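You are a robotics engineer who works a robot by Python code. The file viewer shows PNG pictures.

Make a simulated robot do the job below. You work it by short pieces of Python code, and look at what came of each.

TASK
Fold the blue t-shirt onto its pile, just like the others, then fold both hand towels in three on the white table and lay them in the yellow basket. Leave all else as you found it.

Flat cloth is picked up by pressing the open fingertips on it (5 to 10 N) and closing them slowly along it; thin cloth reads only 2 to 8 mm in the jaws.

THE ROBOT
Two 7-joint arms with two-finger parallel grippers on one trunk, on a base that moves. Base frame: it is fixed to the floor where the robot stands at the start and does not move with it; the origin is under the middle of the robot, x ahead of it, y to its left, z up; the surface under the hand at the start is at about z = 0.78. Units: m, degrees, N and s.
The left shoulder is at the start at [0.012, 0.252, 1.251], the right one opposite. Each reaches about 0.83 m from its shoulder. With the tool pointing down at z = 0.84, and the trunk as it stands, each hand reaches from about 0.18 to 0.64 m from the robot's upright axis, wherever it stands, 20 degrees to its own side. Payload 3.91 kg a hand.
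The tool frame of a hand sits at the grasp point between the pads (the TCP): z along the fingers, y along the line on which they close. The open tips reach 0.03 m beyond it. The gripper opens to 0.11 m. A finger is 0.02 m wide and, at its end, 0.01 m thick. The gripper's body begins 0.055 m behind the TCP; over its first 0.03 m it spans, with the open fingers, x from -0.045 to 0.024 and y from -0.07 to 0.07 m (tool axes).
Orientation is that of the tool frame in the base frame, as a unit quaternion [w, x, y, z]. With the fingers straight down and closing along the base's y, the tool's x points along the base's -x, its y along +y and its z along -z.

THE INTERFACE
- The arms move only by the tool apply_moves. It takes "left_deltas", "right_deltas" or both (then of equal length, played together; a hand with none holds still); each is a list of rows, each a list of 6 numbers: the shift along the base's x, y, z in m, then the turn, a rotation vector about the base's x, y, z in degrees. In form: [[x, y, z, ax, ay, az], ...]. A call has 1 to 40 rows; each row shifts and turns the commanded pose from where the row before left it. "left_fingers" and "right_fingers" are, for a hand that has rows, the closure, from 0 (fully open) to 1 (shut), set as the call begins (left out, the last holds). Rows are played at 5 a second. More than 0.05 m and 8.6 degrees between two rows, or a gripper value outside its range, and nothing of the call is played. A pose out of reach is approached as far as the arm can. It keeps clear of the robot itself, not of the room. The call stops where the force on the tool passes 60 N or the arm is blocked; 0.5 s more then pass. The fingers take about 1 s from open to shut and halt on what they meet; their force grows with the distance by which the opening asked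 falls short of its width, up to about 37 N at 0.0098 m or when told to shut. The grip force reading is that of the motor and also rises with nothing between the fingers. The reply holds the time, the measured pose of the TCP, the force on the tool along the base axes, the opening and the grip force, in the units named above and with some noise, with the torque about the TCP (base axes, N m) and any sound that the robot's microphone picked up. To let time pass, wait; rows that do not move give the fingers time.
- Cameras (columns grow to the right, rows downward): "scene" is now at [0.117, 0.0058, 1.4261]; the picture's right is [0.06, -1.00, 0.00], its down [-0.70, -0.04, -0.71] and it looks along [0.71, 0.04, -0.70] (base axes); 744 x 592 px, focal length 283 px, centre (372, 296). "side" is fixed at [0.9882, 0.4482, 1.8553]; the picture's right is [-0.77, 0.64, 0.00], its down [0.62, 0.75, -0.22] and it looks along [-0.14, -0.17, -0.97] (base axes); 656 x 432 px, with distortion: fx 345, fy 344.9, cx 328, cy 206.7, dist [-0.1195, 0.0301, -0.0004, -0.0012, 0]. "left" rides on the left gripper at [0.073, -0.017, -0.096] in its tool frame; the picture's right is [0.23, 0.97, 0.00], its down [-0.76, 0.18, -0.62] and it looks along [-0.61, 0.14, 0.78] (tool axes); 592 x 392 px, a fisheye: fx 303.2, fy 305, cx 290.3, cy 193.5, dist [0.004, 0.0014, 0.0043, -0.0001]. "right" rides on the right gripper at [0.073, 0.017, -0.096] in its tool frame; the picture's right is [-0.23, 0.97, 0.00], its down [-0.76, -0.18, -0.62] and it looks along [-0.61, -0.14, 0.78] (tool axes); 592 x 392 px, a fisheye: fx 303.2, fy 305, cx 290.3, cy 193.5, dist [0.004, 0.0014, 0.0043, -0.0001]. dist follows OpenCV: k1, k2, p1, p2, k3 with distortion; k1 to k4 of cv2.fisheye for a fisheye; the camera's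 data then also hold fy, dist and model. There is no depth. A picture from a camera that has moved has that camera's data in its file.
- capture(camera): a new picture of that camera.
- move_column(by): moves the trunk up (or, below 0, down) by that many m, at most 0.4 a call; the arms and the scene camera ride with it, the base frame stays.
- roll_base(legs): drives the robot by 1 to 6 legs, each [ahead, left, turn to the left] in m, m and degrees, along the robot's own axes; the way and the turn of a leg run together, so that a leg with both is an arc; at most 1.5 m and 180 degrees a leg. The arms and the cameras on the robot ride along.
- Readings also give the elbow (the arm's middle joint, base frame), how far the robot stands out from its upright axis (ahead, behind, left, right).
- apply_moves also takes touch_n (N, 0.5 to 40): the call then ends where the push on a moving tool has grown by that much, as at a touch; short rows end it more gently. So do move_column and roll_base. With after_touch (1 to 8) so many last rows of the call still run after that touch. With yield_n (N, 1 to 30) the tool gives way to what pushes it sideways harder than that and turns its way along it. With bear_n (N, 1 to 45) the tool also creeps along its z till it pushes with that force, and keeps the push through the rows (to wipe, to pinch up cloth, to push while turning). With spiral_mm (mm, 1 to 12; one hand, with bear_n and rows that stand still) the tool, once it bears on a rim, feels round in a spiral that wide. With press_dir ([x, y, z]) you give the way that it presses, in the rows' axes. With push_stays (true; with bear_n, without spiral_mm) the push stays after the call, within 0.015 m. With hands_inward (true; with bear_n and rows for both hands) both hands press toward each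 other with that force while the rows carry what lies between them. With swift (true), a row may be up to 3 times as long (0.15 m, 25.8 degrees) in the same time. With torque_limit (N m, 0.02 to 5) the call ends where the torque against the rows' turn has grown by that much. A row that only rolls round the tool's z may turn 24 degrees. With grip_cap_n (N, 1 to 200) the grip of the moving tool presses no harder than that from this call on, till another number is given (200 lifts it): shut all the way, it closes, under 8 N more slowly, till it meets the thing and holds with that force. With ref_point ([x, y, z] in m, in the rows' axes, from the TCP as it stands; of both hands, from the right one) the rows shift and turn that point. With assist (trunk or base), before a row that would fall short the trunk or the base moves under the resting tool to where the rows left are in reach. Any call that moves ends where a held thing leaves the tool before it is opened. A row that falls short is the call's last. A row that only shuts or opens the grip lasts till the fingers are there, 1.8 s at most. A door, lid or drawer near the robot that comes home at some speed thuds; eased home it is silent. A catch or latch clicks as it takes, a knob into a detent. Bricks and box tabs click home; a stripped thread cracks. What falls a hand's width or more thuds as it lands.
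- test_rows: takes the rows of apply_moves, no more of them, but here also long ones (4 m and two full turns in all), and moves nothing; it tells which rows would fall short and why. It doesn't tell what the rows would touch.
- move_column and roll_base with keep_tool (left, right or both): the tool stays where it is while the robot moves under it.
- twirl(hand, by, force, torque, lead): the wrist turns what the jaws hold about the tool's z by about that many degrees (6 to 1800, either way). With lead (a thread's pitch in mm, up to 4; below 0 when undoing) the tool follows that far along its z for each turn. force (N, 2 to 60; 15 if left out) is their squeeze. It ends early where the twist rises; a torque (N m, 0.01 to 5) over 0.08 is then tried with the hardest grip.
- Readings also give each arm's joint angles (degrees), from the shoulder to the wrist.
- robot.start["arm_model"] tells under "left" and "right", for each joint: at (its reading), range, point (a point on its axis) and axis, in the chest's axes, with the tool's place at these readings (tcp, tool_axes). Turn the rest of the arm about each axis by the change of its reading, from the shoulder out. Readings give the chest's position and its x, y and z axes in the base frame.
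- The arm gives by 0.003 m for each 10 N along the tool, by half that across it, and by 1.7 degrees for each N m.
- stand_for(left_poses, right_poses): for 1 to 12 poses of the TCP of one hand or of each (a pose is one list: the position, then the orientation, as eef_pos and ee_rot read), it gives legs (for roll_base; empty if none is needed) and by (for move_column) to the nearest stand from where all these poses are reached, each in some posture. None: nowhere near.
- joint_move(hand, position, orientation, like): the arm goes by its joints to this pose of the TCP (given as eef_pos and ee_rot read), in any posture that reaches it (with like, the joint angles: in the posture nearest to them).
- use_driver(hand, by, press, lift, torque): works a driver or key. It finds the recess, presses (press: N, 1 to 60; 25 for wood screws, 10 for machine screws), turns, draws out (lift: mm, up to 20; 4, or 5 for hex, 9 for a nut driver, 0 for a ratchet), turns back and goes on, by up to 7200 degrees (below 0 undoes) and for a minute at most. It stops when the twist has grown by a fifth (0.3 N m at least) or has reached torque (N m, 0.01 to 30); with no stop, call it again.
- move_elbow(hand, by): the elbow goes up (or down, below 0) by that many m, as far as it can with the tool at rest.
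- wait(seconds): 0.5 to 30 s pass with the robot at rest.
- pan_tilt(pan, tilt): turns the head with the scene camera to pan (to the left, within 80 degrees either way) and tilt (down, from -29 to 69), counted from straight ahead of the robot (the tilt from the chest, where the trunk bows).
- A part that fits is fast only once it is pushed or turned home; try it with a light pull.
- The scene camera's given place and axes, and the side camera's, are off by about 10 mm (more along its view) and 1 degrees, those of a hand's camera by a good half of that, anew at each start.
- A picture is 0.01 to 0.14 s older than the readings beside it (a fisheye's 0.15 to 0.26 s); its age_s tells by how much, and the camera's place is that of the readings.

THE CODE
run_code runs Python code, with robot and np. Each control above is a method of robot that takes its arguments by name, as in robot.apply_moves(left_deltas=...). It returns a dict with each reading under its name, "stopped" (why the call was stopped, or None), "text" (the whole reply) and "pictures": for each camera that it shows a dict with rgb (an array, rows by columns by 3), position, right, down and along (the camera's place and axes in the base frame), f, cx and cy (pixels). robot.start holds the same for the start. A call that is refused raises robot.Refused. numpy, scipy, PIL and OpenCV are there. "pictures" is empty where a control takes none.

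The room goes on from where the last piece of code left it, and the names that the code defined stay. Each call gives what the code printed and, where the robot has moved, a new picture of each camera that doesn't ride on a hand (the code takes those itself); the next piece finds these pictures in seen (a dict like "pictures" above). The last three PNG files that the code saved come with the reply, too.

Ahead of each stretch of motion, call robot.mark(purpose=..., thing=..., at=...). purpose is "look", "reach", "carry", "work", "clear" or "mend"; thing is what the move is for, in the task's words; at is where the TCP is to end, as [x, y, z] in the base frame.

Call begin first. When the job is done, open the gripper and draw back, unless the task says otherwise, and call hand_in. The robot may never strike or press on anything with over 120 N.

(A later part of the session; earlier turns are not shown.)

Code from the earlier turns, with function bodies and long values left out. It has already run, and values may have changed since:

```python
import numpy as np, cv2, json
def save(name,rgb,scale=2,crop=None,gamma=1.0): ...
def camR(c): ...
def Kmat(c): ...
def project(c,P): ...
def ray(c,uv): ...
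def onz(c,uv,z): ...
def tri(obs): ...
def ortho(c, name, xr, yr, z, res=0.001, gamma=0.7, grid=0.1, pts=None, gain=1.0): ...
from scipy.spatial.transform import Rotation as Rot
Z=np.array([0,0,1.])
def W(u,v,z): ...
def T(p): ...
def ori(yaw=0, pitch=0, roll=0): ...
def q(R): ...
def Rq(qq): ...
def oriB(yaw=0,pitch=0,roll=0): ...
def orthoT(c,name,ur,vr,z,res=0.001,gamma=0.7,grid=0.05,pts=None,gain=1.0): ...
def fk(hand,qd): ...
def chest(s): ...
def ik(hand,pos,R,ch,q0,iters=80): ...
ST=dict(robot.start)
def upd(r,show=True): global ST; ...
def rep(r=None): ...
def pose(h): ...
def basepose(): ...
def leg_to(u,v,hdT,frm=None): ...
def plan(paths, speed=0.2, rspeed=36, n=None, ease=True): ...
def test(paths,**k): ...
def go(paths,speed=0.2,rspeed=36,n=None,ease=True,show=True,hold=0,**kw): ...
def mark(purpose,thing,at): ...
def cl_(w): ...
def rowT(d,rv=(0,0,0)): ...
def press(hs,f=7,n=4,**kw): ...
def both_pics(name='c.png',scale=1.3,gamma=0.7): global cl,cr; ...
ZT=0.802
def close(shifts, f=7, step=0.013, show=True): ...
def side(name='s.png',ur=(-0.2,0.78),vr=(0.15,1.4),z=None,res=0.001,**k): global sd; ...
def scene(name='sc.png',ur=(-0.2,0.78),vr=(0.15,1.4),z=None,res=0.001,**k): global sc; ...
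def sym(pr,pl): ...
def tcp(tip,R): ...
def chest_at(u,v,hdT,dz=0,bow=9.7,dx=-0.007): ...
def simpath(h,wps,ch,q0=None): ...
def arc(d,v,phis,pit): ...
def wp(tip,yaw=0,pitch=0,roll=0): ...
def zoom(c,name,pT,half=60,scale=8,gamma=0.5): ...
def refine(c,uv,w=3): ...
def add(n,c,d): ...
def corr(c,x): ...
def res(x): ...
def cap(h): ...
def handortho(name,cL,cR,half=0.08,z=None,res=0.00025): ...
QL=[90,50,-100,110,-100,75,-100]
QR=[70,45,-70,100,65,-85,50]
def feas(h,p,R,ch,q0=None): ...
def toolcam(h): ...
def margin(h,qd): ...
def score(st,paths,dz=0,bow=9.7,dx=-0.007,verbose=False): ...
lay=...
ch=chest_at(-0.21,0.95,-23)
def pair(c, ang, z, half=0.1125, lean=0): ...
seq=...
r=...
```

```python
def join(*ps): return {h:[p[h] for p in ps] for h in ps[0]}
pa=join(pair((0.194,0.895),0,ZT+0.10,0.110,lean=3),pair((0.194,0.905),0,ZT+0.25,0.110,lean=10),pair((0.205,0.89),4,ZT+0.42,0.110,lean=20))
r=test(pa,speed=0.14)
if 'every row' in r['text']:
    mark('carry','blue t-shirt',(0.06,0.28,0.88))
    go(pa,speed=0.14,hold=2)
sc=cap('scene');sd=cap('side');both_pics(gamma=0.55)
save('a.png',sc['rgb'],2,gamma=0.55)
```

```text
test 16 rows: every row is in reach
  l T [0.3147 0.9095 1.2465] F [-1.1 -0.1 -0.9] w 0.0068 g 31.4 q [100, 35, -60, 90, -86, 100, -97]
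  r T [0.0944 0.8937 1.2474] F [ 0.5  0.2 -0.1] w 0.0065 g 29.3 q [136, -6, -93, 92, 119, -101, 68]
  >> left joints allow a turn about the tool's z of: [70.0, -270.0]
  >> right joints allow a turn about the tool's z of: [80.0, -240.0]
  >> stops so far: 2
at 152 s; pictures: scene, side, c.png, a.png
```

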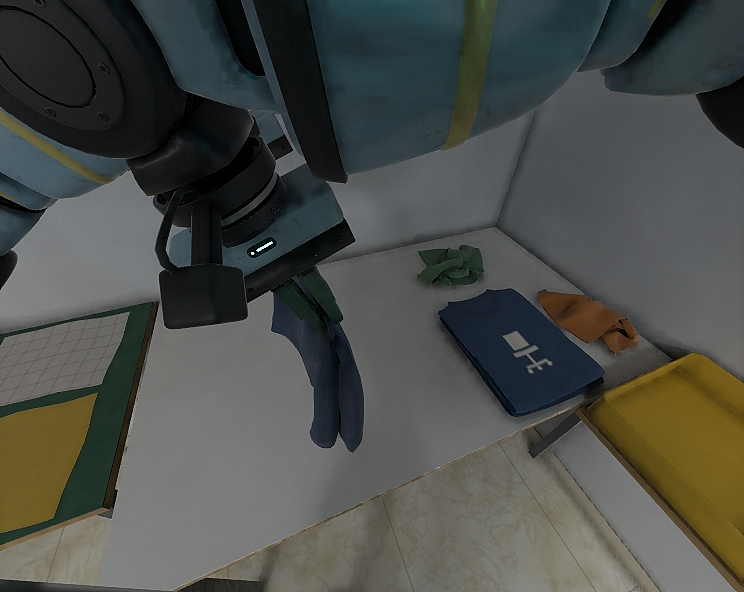

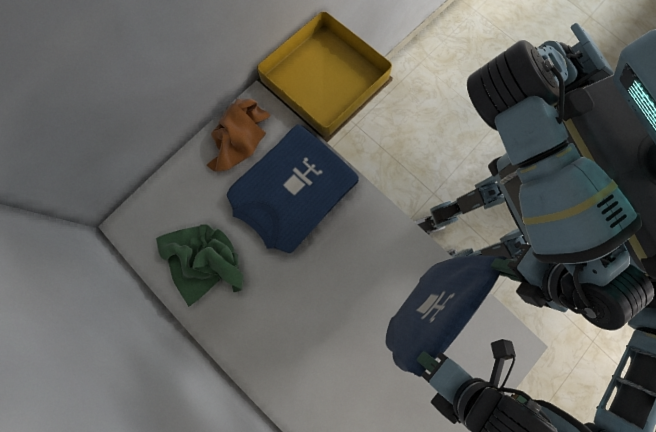

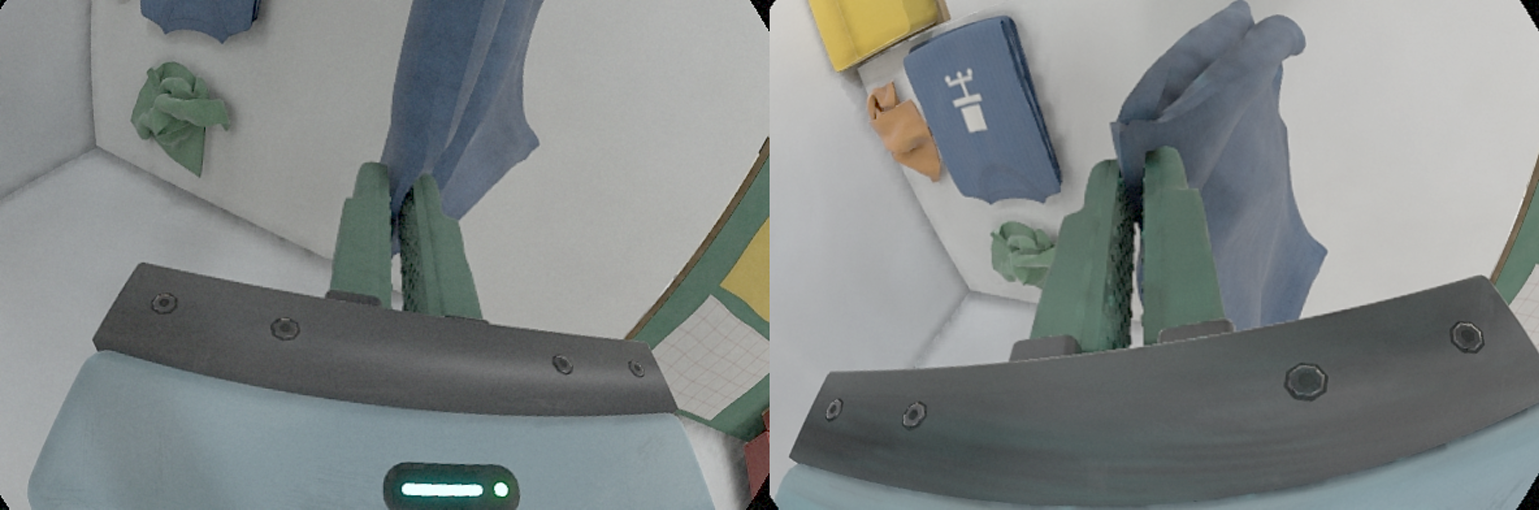

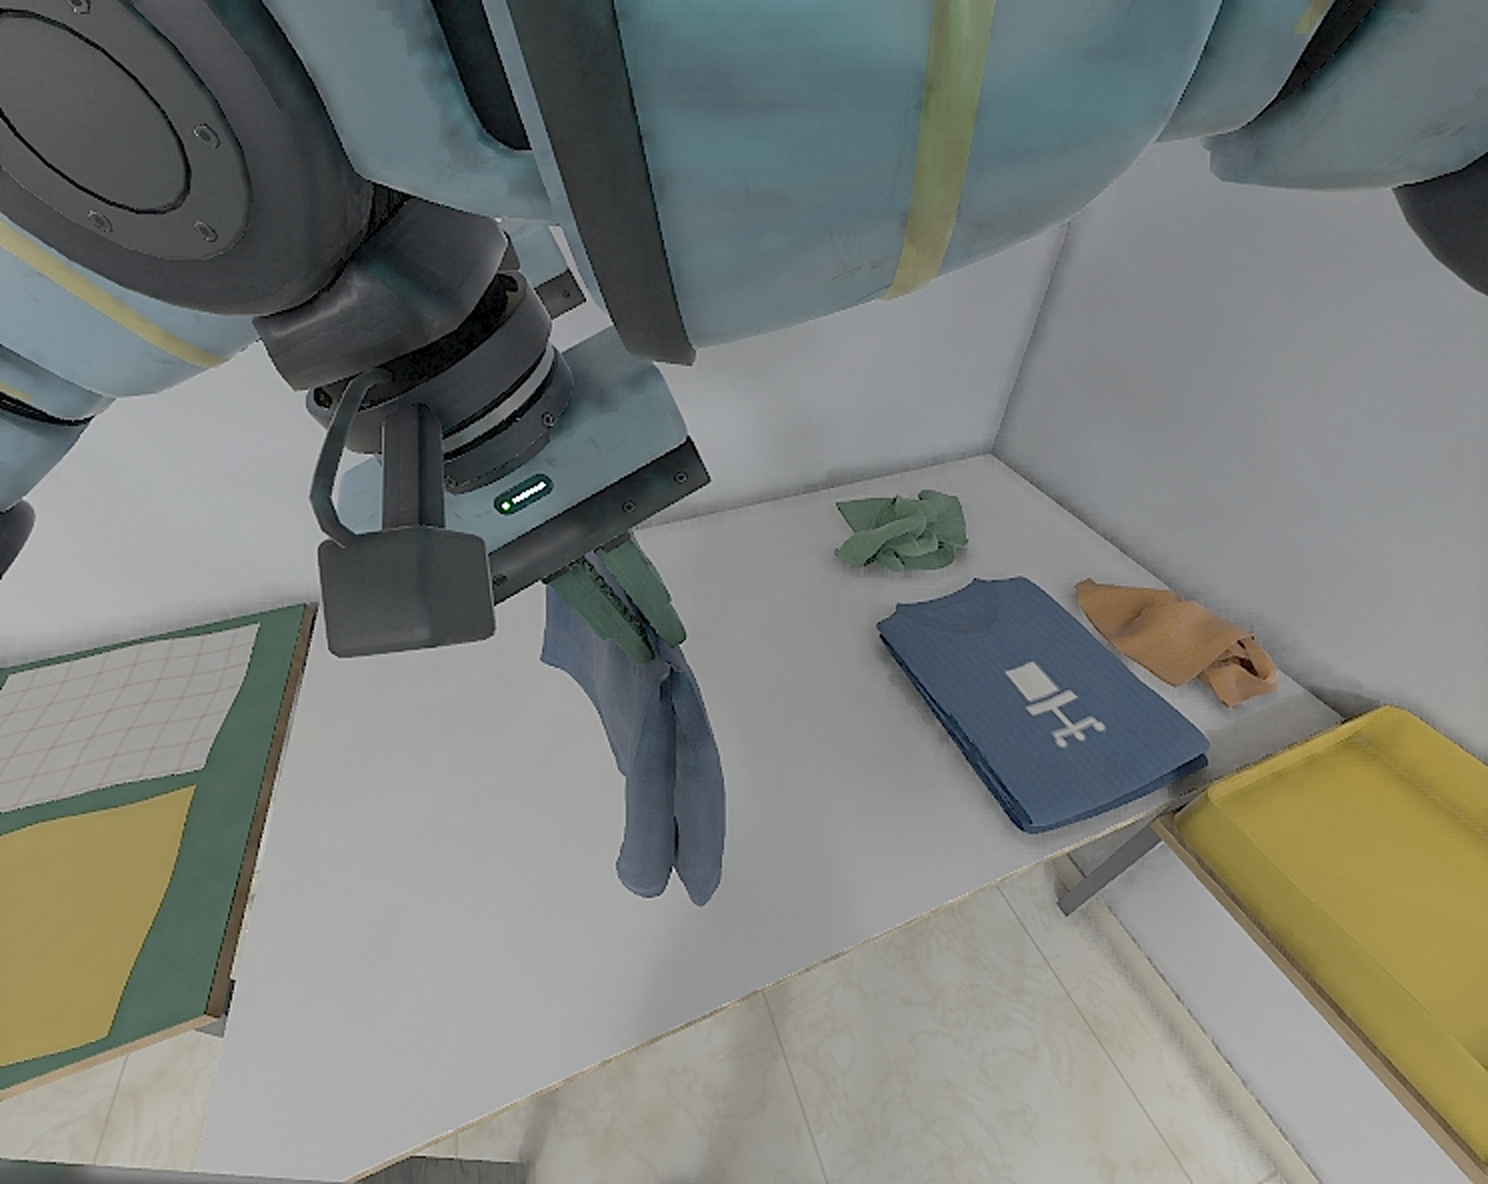

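```python
pa=join(pair((0.25,0.83),25,1.235,0.110,lean=27),pair((0.30,0.77),48,1.24,0.110,lean=33),pair((0.35,0.71),70,1.24,0.110,lean=39),pair((0.395,0.655),91,1.24,0.110,lean=44))
r=test(pa,speed=0.16,rspeed=30)
if 'every row' in r['text']:
    r=go(pa,speed=0.16,rspeed=30)
    u0,v0,h0=basepose()
    if not r['stopped']:
        r=upd(robot.roll_base(legs=[leg_to(u0,v0-0.26,h0)])); print(basepose())
sc=cap('scene');sd=cap('side');both_pics(gamma=0.55)
save('a.png',sc['rgb'],2,gamma=0.55);save('b.png',sd['rgb'],4,crop=(100,30,450,330),gamma=0.55)
```

```text
test 17 rows: every row is in reach
  l T [0.3721 0.7649 1.2624] F [-0.8 -1.3 -0.4] w 0.0065 g 30.3 q [108, 6, -76, 70, -132, 102, -12]
  r T [0.3762 0.5446 1.2617] F [ 0.   0.5 -0.8] w 0.0061 g 28.0 q [116, 24, -94, 60, 90, -57, -74]
  >> left joints allow a turn about the tool's z of: [170.0, -200.0]
  >> right joints allow a turn about the tool's z of: [240.0, -90.0]
  >> stops so far: 2
  l T [0.3736 0.5076 1.2621] F [-0.6 -1.3 -0.5] w 0.0065 g 30.4 q [108, 6, -76, 70, -132, 101, -12]
  r T [0.3788 0.2871 1.2607] F [ 0.1  0.4 -0.4] w 0.0061 g 28.1 q [116, 24, -94, 60, 90, -57, -74]
  >> stops so far: 2
(np.float64(-0.21252034131767095), np.float64(0.6881772333681351), np.float64(-22.0))
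at 161 s; pictures: scene, side, c.png, a.png, b.png
```

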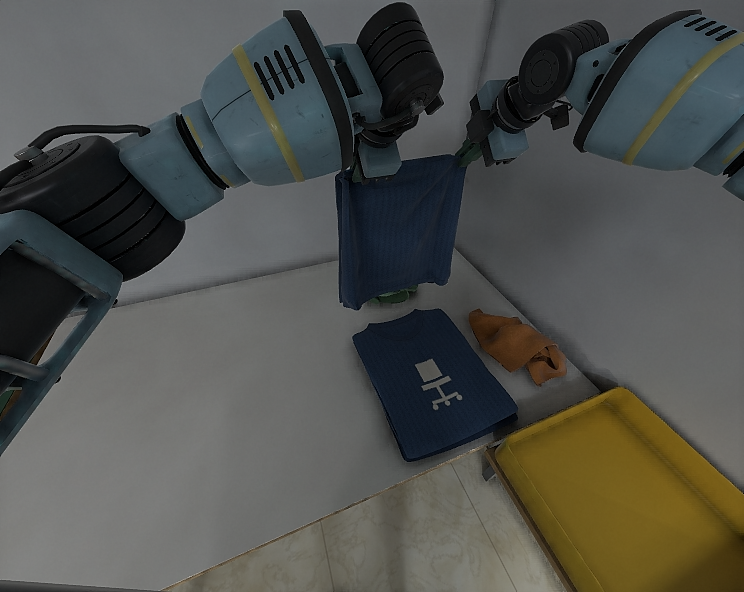

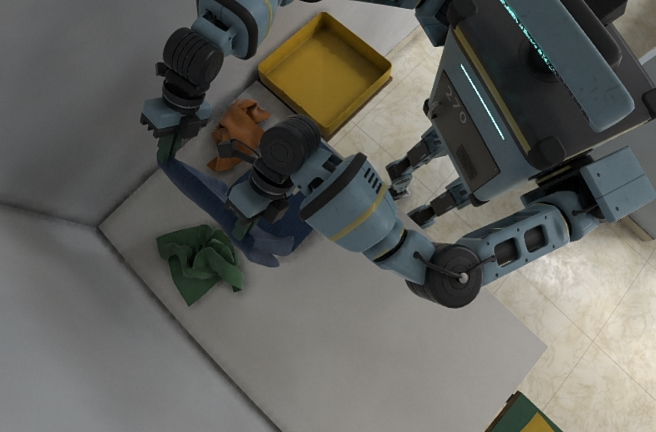

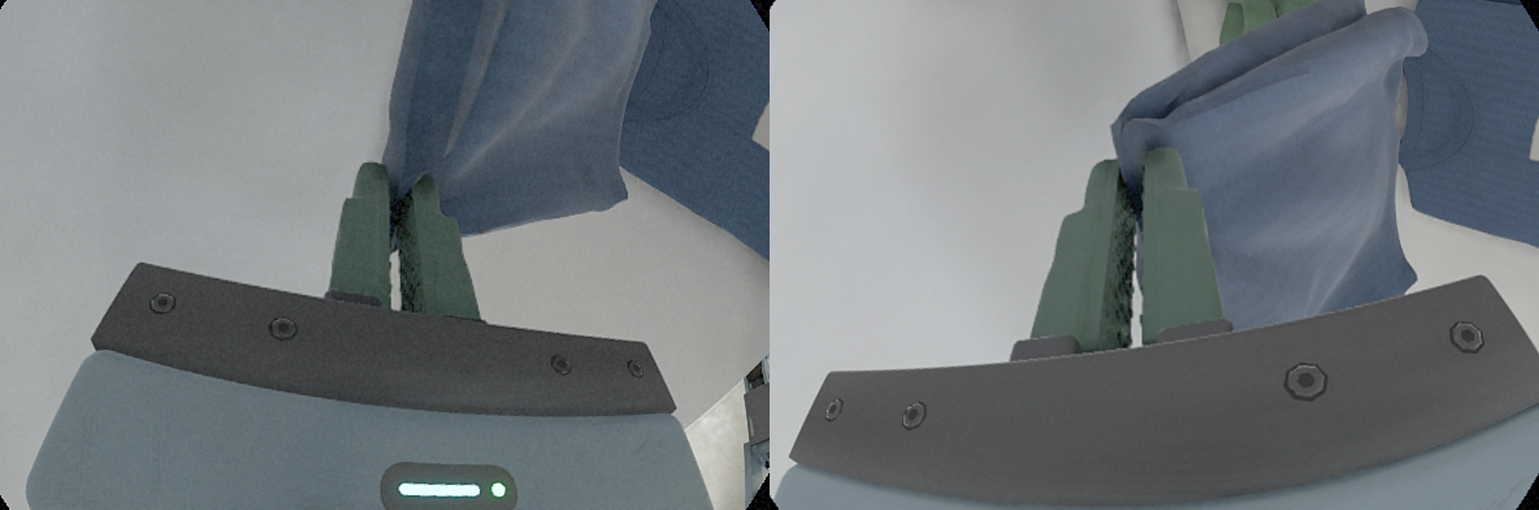

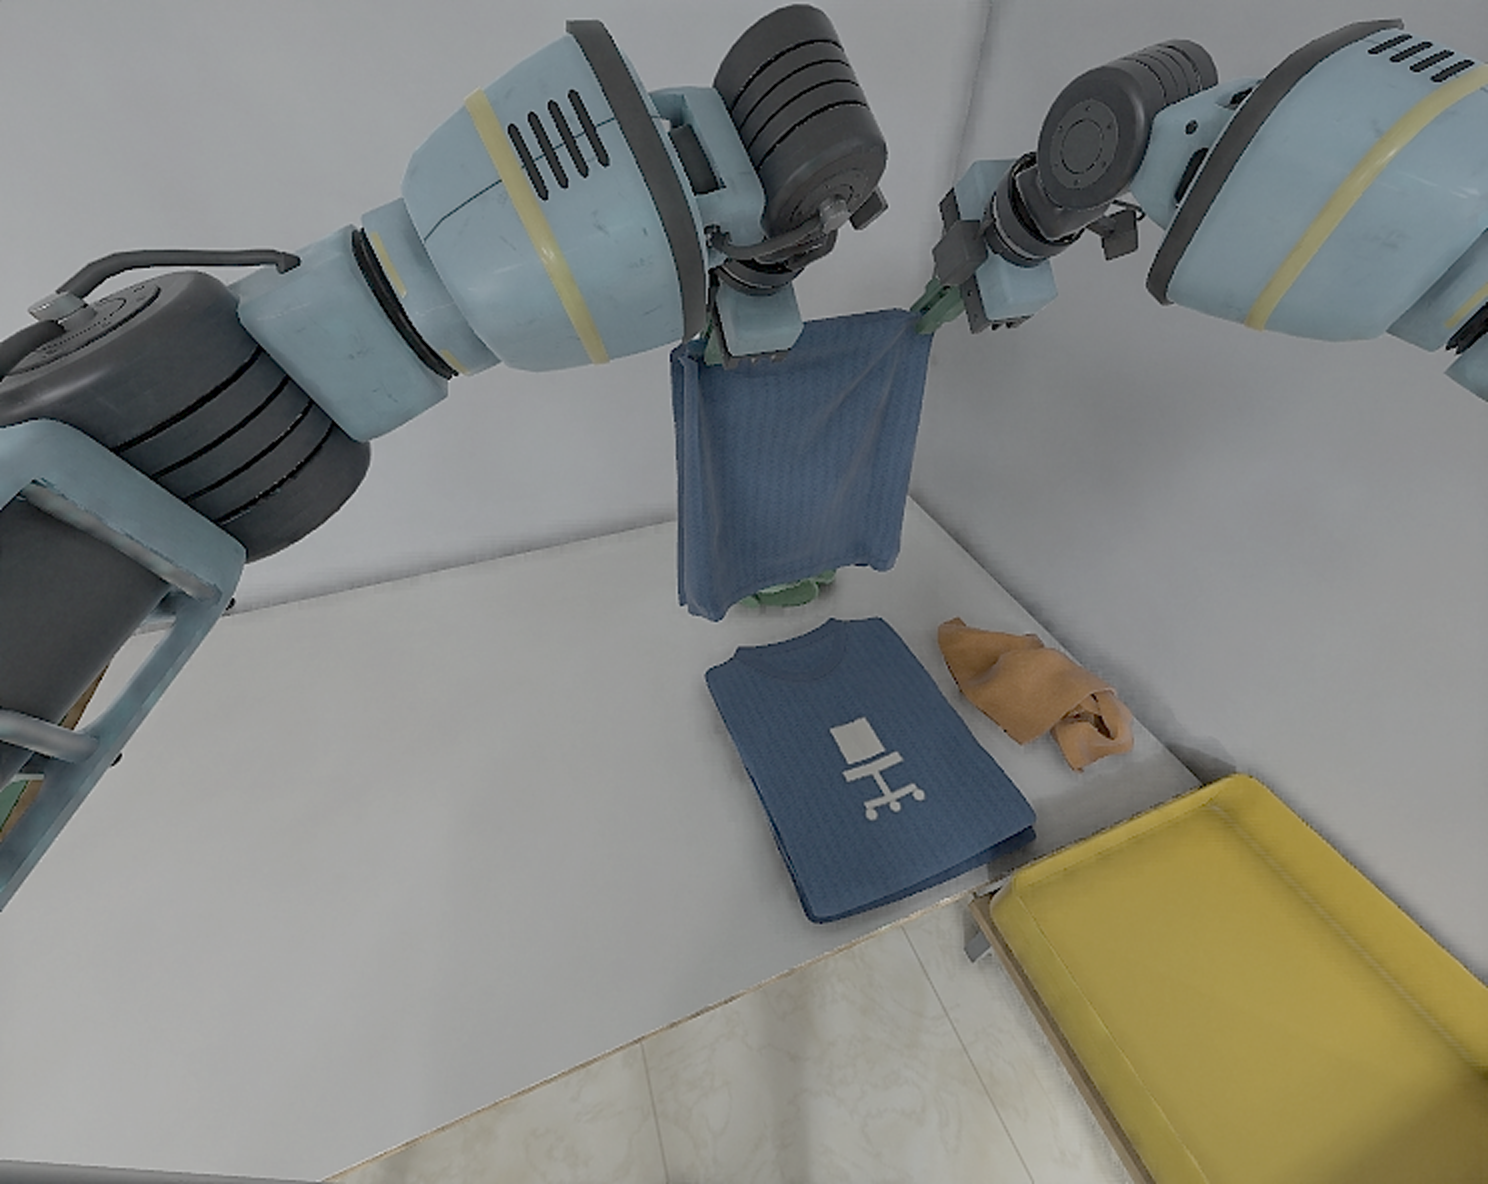

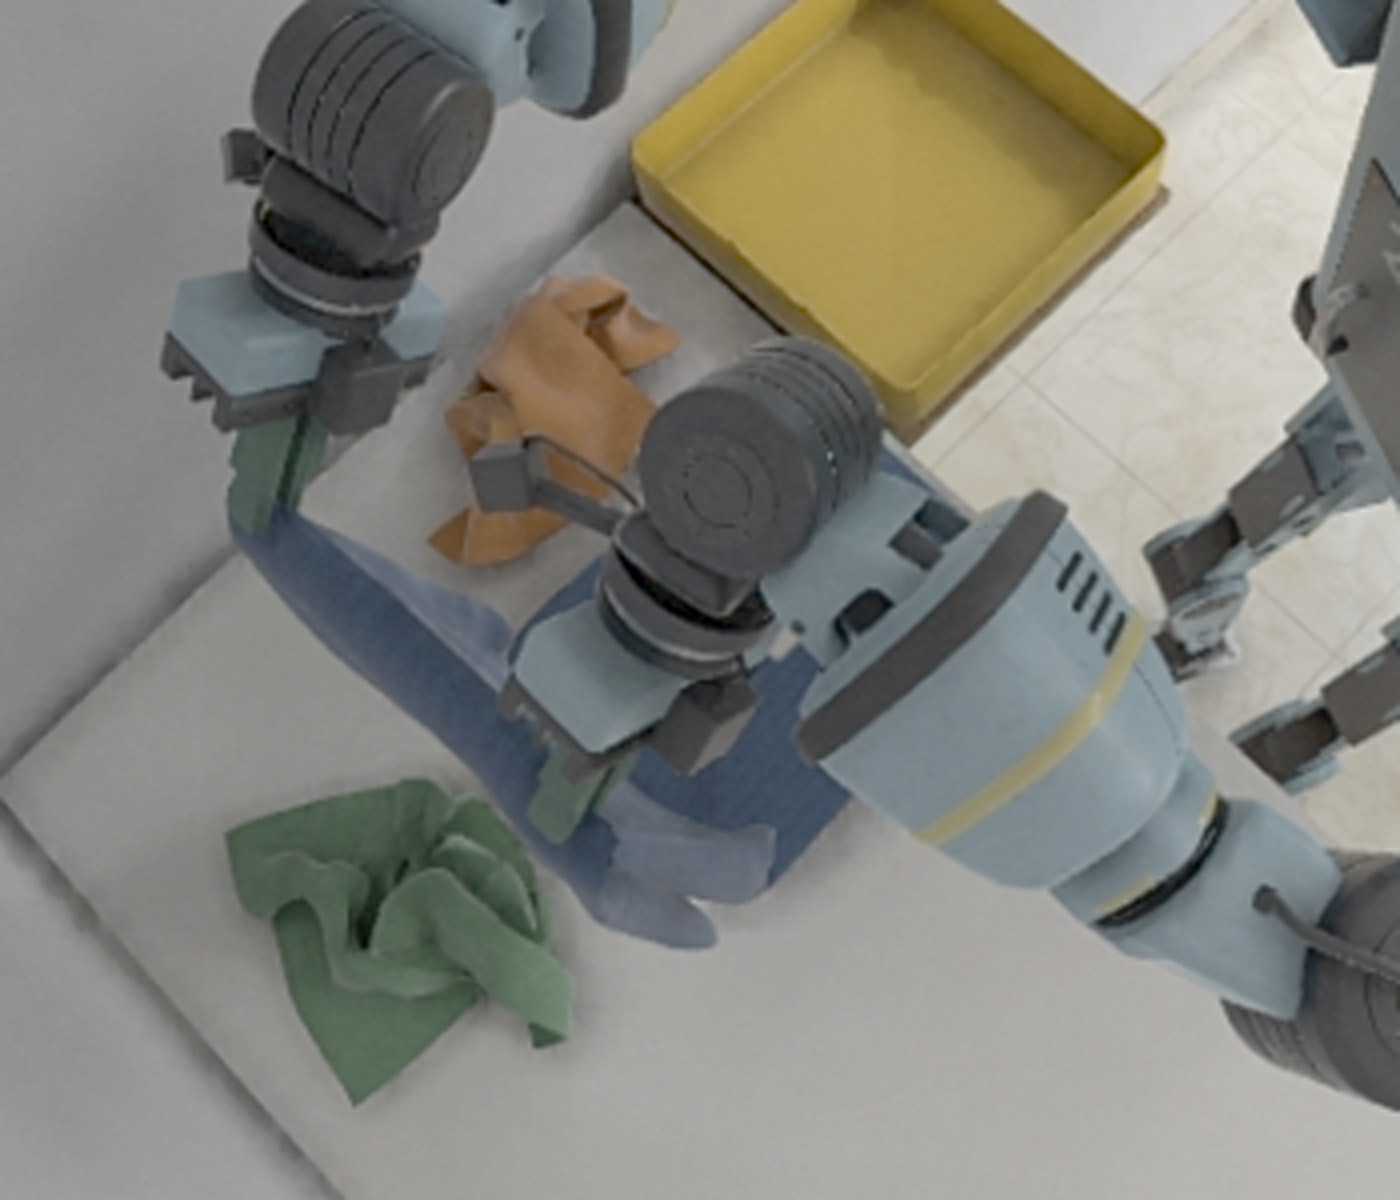

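```python
pa=join(pair((0.415,0.397),91,1.19,0.111,lean=44),pair((0.41,0.397),91,1.15,0.111,lean=44),pair((0.33,0.396),91,1.115,0.111,lean=42),pair((0.21,0.394),91,1.04,0.111,lean=38))
r=test(pa,speed=0.11)
if 'every row' in r['text']:
    r=go(pa,speed=0.11)
print(T(ST['right_elbow']))
side(ur=(-0.05,0.6),vr=(0.05,0.8),z=0.84,res=0.0007);sc=cap('scene');both_pics(gamma=0.55)
save('a.png',sc['rgb'],4,crop=(280,230,600,500),gamma=0.5)
```

```text
test 16 rows: every row is in reach
  l T [0.1897 0.5044 1.064 ] F [-0.2 -1.5  0. ] w 0.0065 g 30.4 q [102, 2, -99, 101, -122, 101, 30]
  r T [0.1935 0.2834 1.0636] F [0.4 0.5 0. ] w 0.0061 g 27.9 q [106, 55, -106, 112, 63, -49, -44]
  >> left joints allow a turn about the tool's z of: [210.0, -150.0]
  >> right joints allow a turn about the tool's z of: [230.0, -140.0]
  >> stops so far: 2
[-0.1895  0.1343  1.2689]
at 167 s; pictures: scene, side, s.png, c.png, a.png
```

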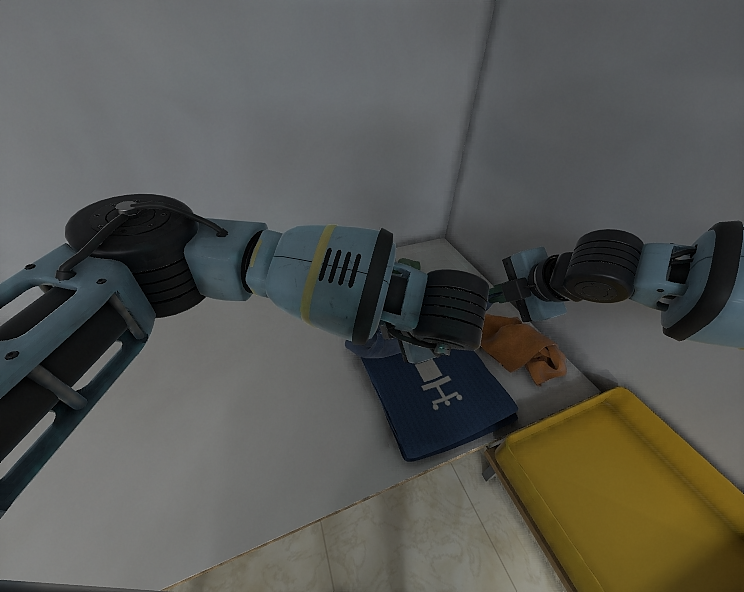

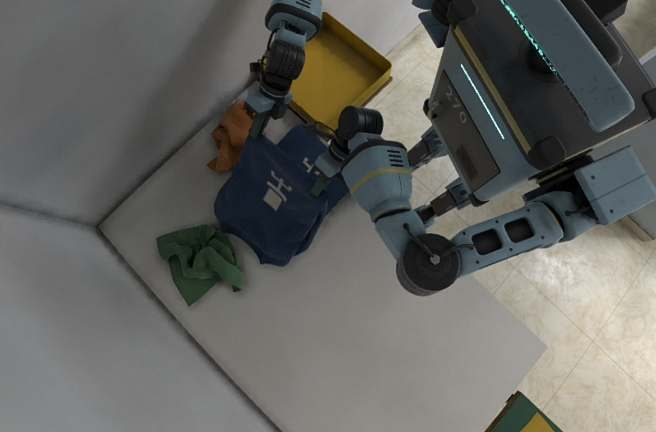

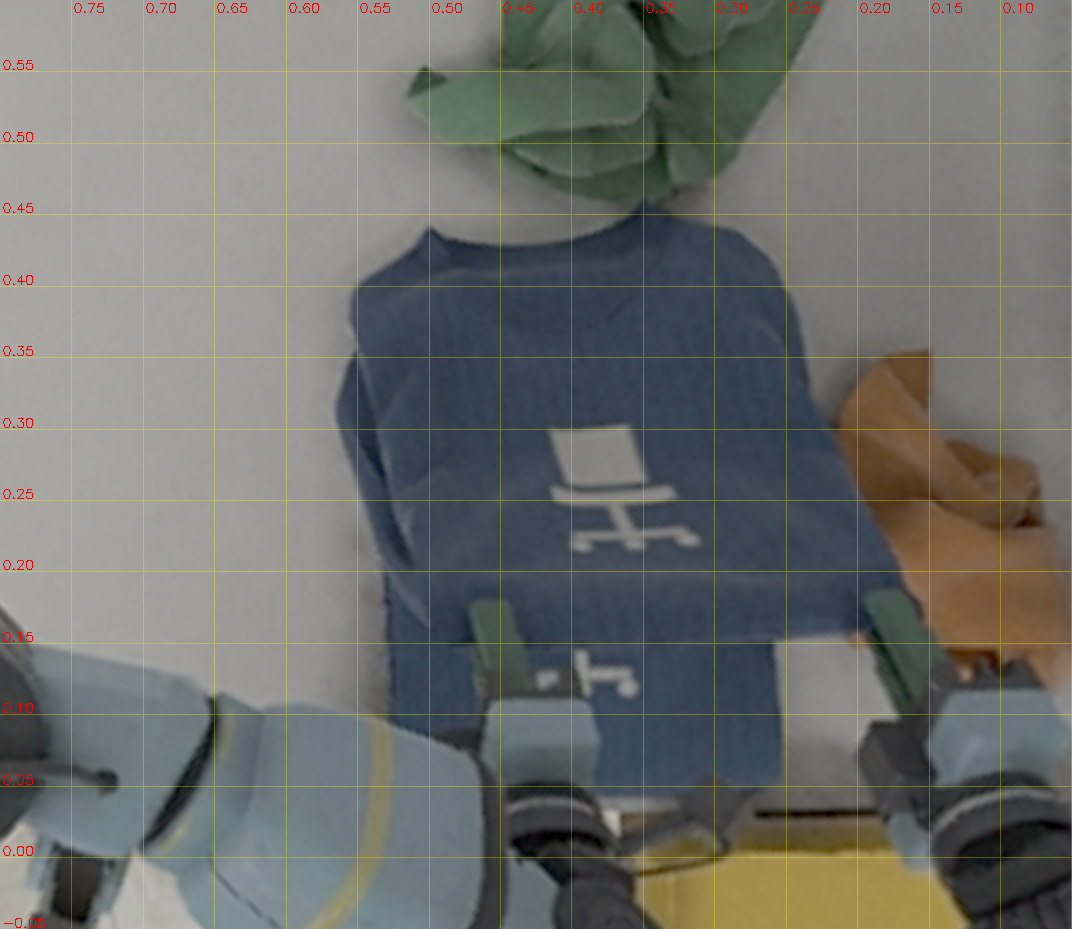

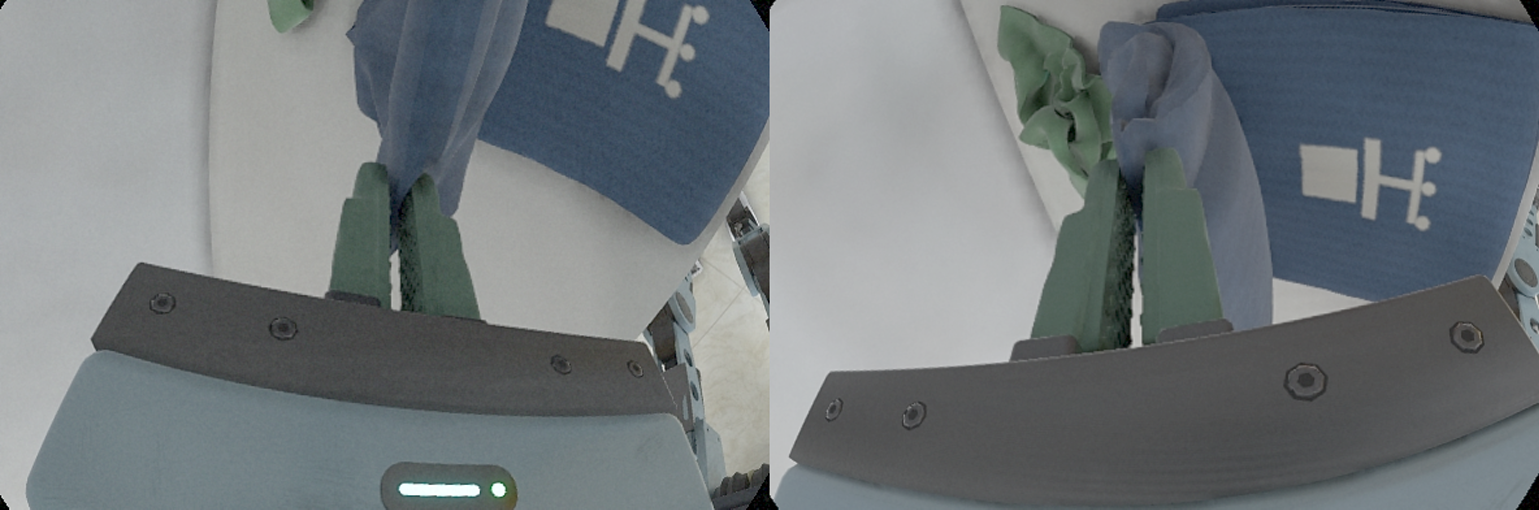

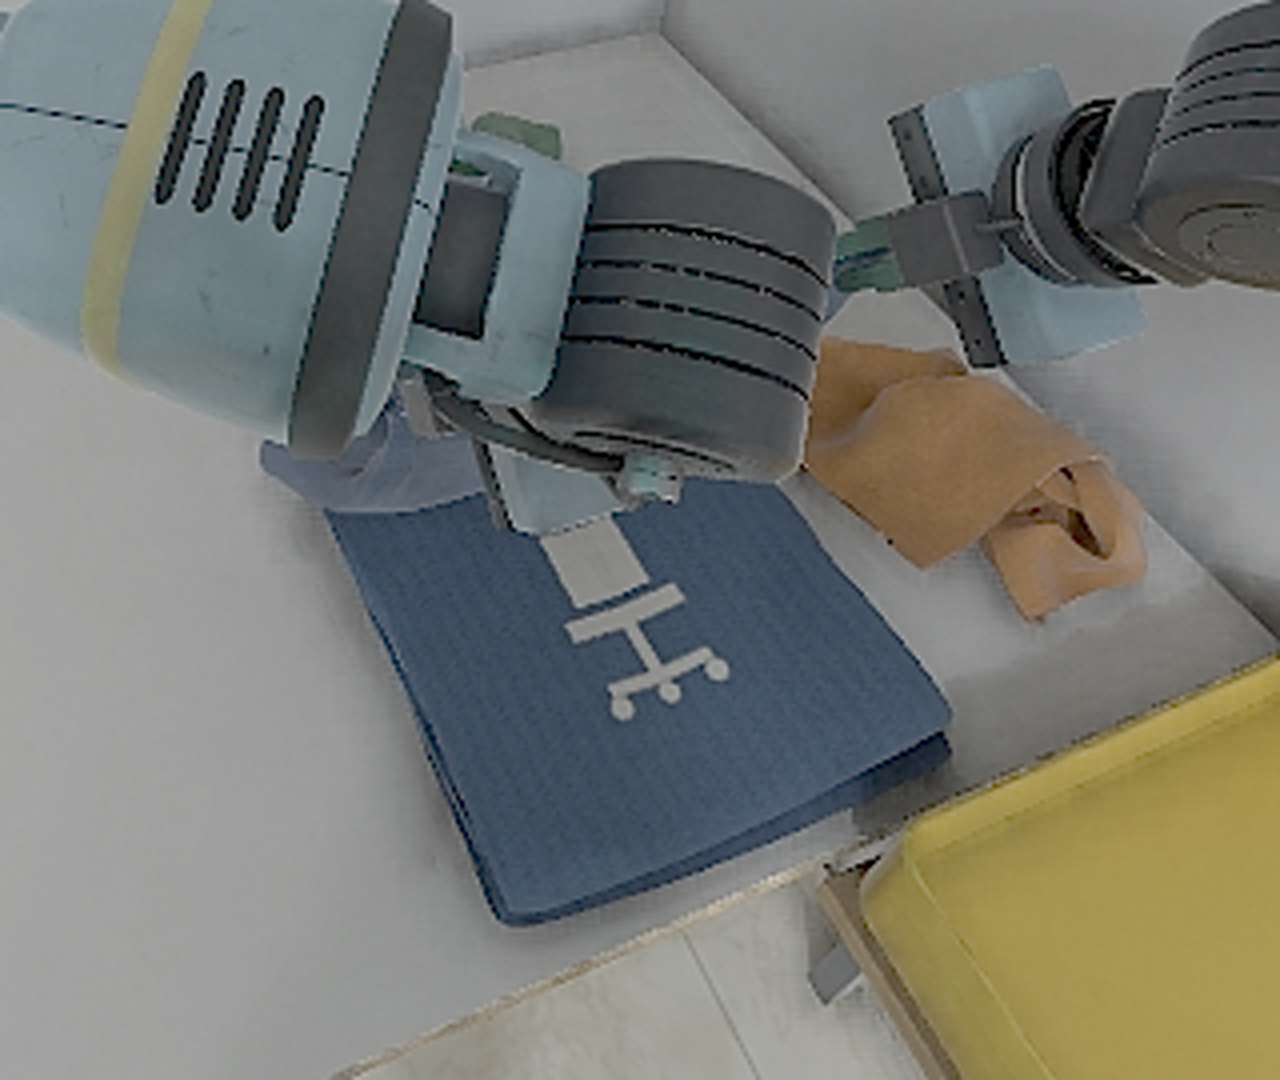

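```python
pa=join(pair((0.135,0.389),91,0.97,0.111,lean=32),pair((0.085,0.387),91,0.90,0.111,lean=26))
r=test(pa,speed=0.10)
if 'every row' in r['text']:
    r=go(pa,speed=0.10)
print(T(ST['right_elbow']))
side(ur=(-0.05,0.6),vr=(0.05,0.8),z=0.85,res=0.0007);sc=cap('scene');both_pics(gamma=0.55)
```

```text
test 11 rows: every row is in reach
  l T [0.0691 0.4984 0.9269] F [-0.1 -1.4 -0.1] w 0.0065 g 29.7 q [89, -7, -108, 100, -123, 94, 45]
  r T [0.0739 0.2758 0.9268] F [0.6 0.7 0.2] w 0.0061 g 27.8 q [95, 64, -114, 121, 52, -48, -41]
  >> left joints allow a turn about the tool's z of: [170.0, -150.0]
  >> right joints allow a turn about the tool's z of: [230.0, -150.0]
  >> stops so far: 2
[-0.2452  0.1221  1.2259]
at 172 s; pictures: scene, side, s.png, c.png
```

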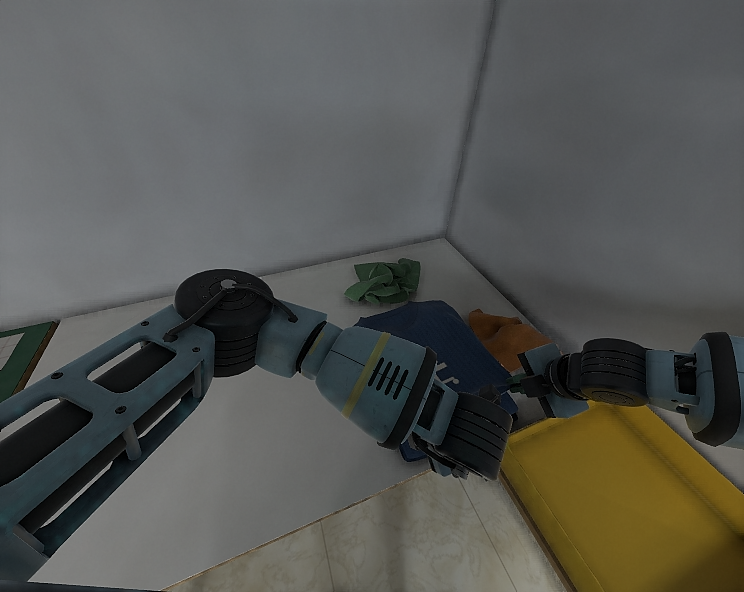

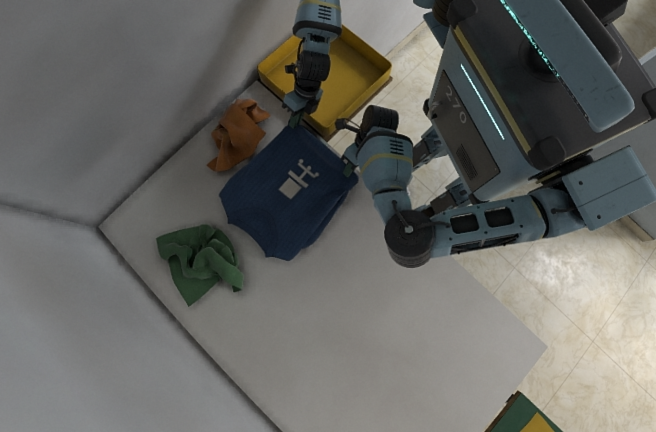

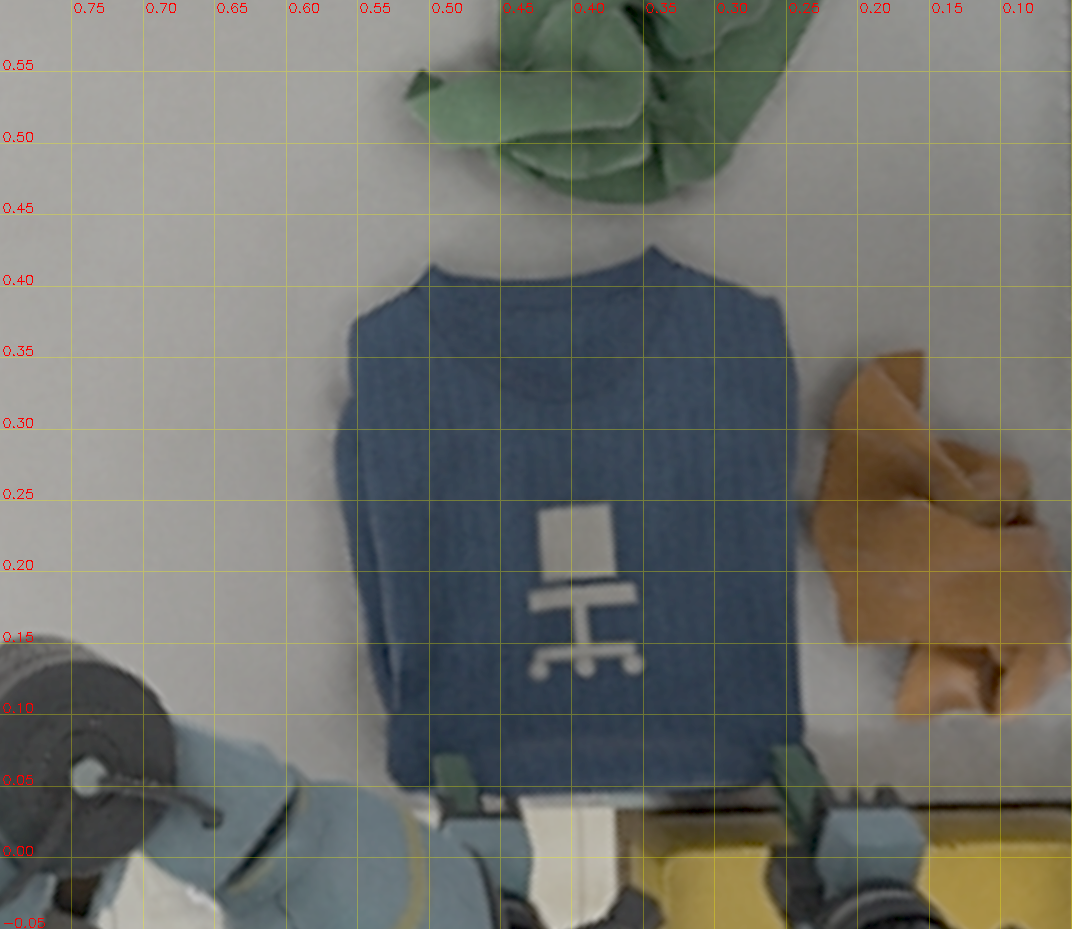

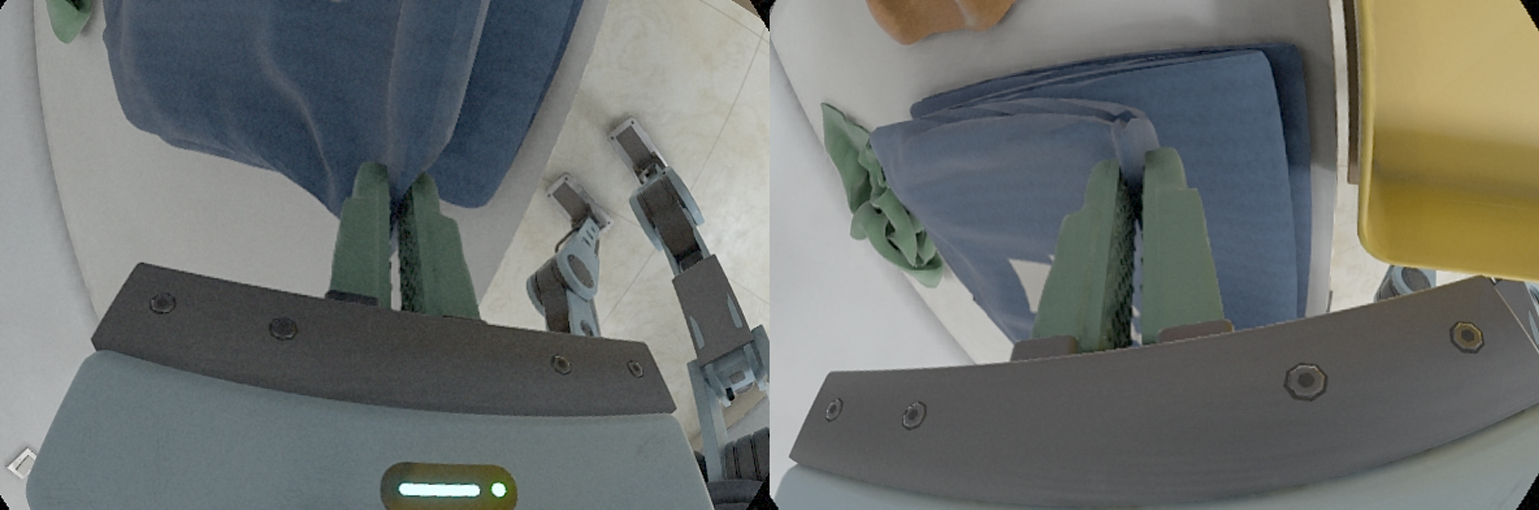

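```python
pa=join(pair((0.066,0.386),91,0.88,0.111,lean=27),pair((0.06,0.387),91,0.853,0.111,lean=28))
r=test(pa,speed=0.07)
if 'every row' in r['text']:
    r=go(pa,speed=0.07)
print(T(ST['right_elbow']))
side(ur=(-0.05,0.6),vr=(0.05,0.8),z=0.85,res=0.0007);sc=cap('scene');both_pics(gamma=0.55)
```

```text
test 6 rows: every row is in reach
  l T [0.0429 0.497  0.8817] F [-1.2 -2.1  6.4] w 0.0068 g 30.6 q [84, -12, -114, 96, -127, 94, 49]
  r T [0.047  0.2753 0.8813] F [-1.1 -0.6  4.9] w 0.0061 g 28.4 q [88, 66, -116, 121, 39, -43, -34]
  >> left joints allow a turn about the tool's z of: [80.0, -150.0]
  >> right joints allow a turn about the tool's z of: [290.0, -160.0]
  >> stops so far: 2
[-0.2594  0.1218  1.2059]
at 174 s; pictures: scene, side, s.png, c.png
```

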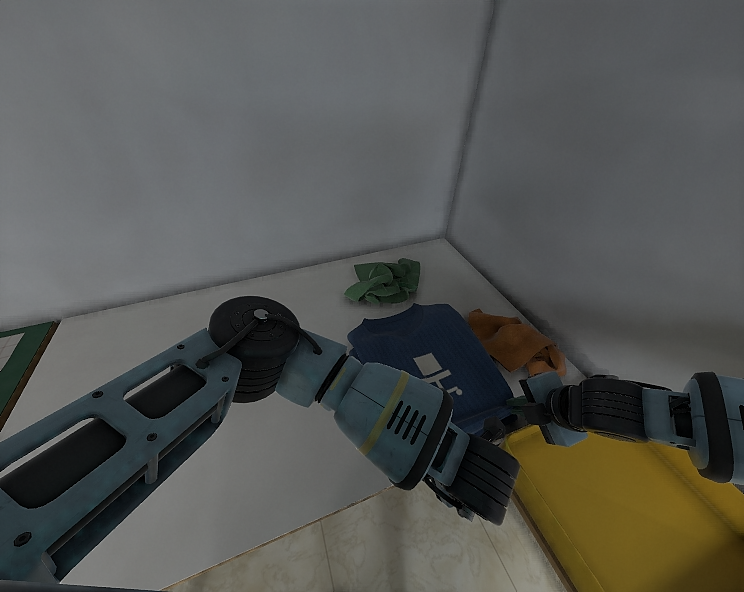

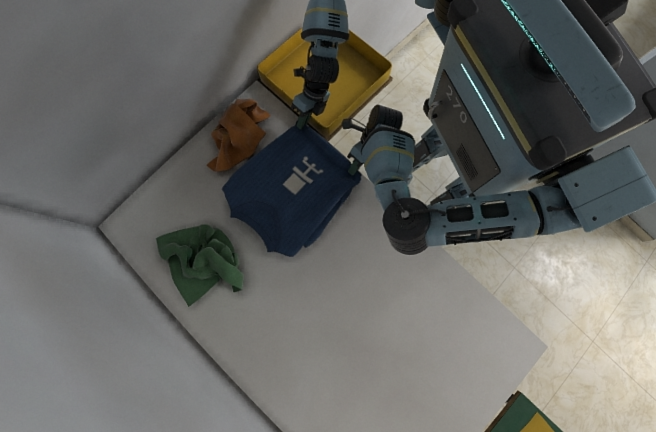

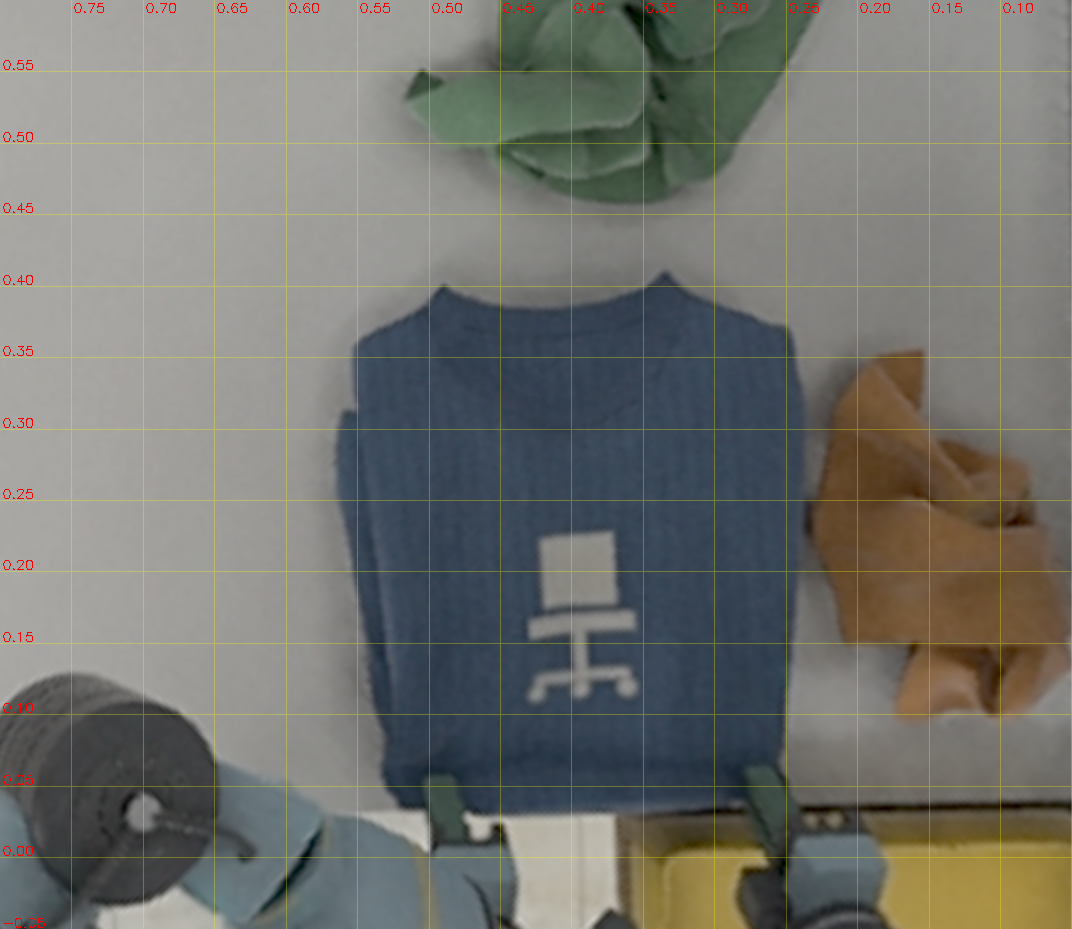

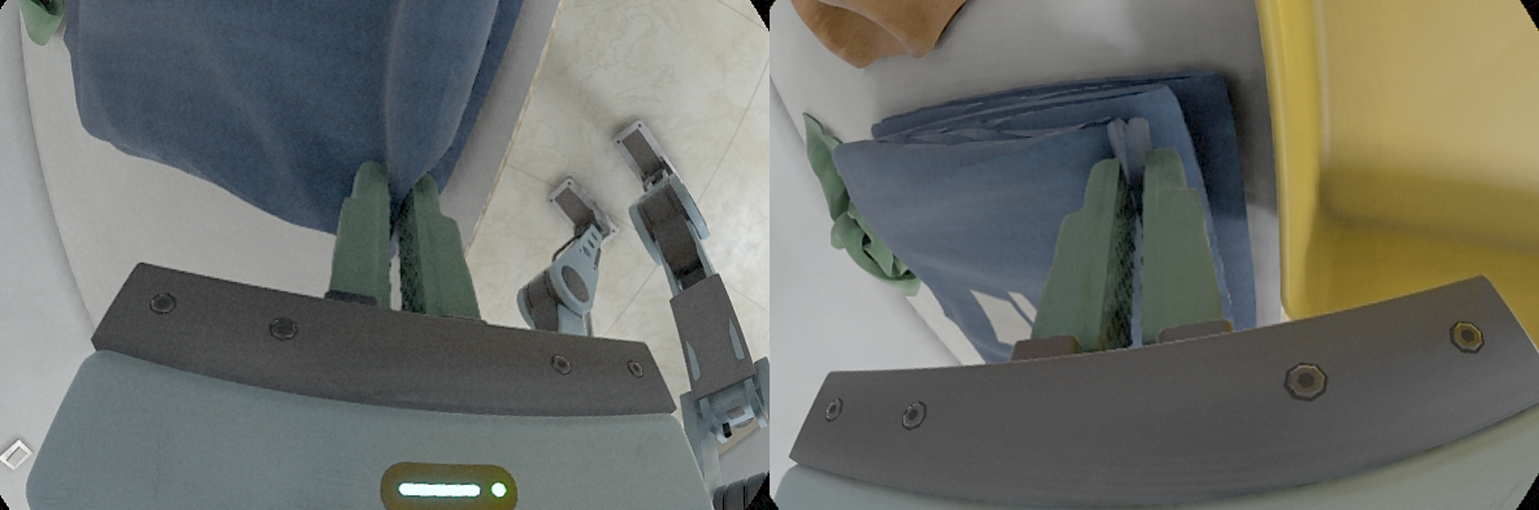

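```python
pa=join(pair((0.045,0.387),91,0.895,0.111,lean=22),pair((0.05,0.40),91,0.96,0.111,lean=8))
r=test(pa,speed=0.12)
if 'every row' in r['text']:
    mark('clear','blue t-shirt',(0.045,0.29,0.99))
    upd(robot.apply_moves(left_deltas=[rowT((0,0,0.006)),[0]*6,[0]*6],right_deltas=[rowT((0,0,0.006)),[0]*6,[0]*6],left_fingers=cl_(0.03),right_fingers=cl_(0.03)),False)
    r=go(pa,speed=0.12)
print(T(ST['right_elbow']))
side(ur=(-0.05,0.6),vr=(0.05,0.8),z=0.86,res=0.0007);sc=cap('scene');both_pics(gamma=0.55)
```

```text
test 6 rows: every row is in reach
  l T [0.0441 0.5112 0.9906] F [-0.6 -0.7  0.1] w 0.0296 g 0.1 q [89, 0, -94, 106, -107, 94, 40]
  r T [0.0479 0.2888 0.9897] F [0.2 0.3 0.4] w 0.0300 g 0.1 q [107, 61, -113, 122, 79, -68, -50]
  >> left joints allow a turn about the tool's z of: [210.0, -140.0]
  >> right joints allow a turn about the tool's z of: [220.0, -120.0]
  >> stops so far: 2
[-0.2258  0.1242  1.2649]
at 176 s; pictures: scene, side, s.png, c.png
```

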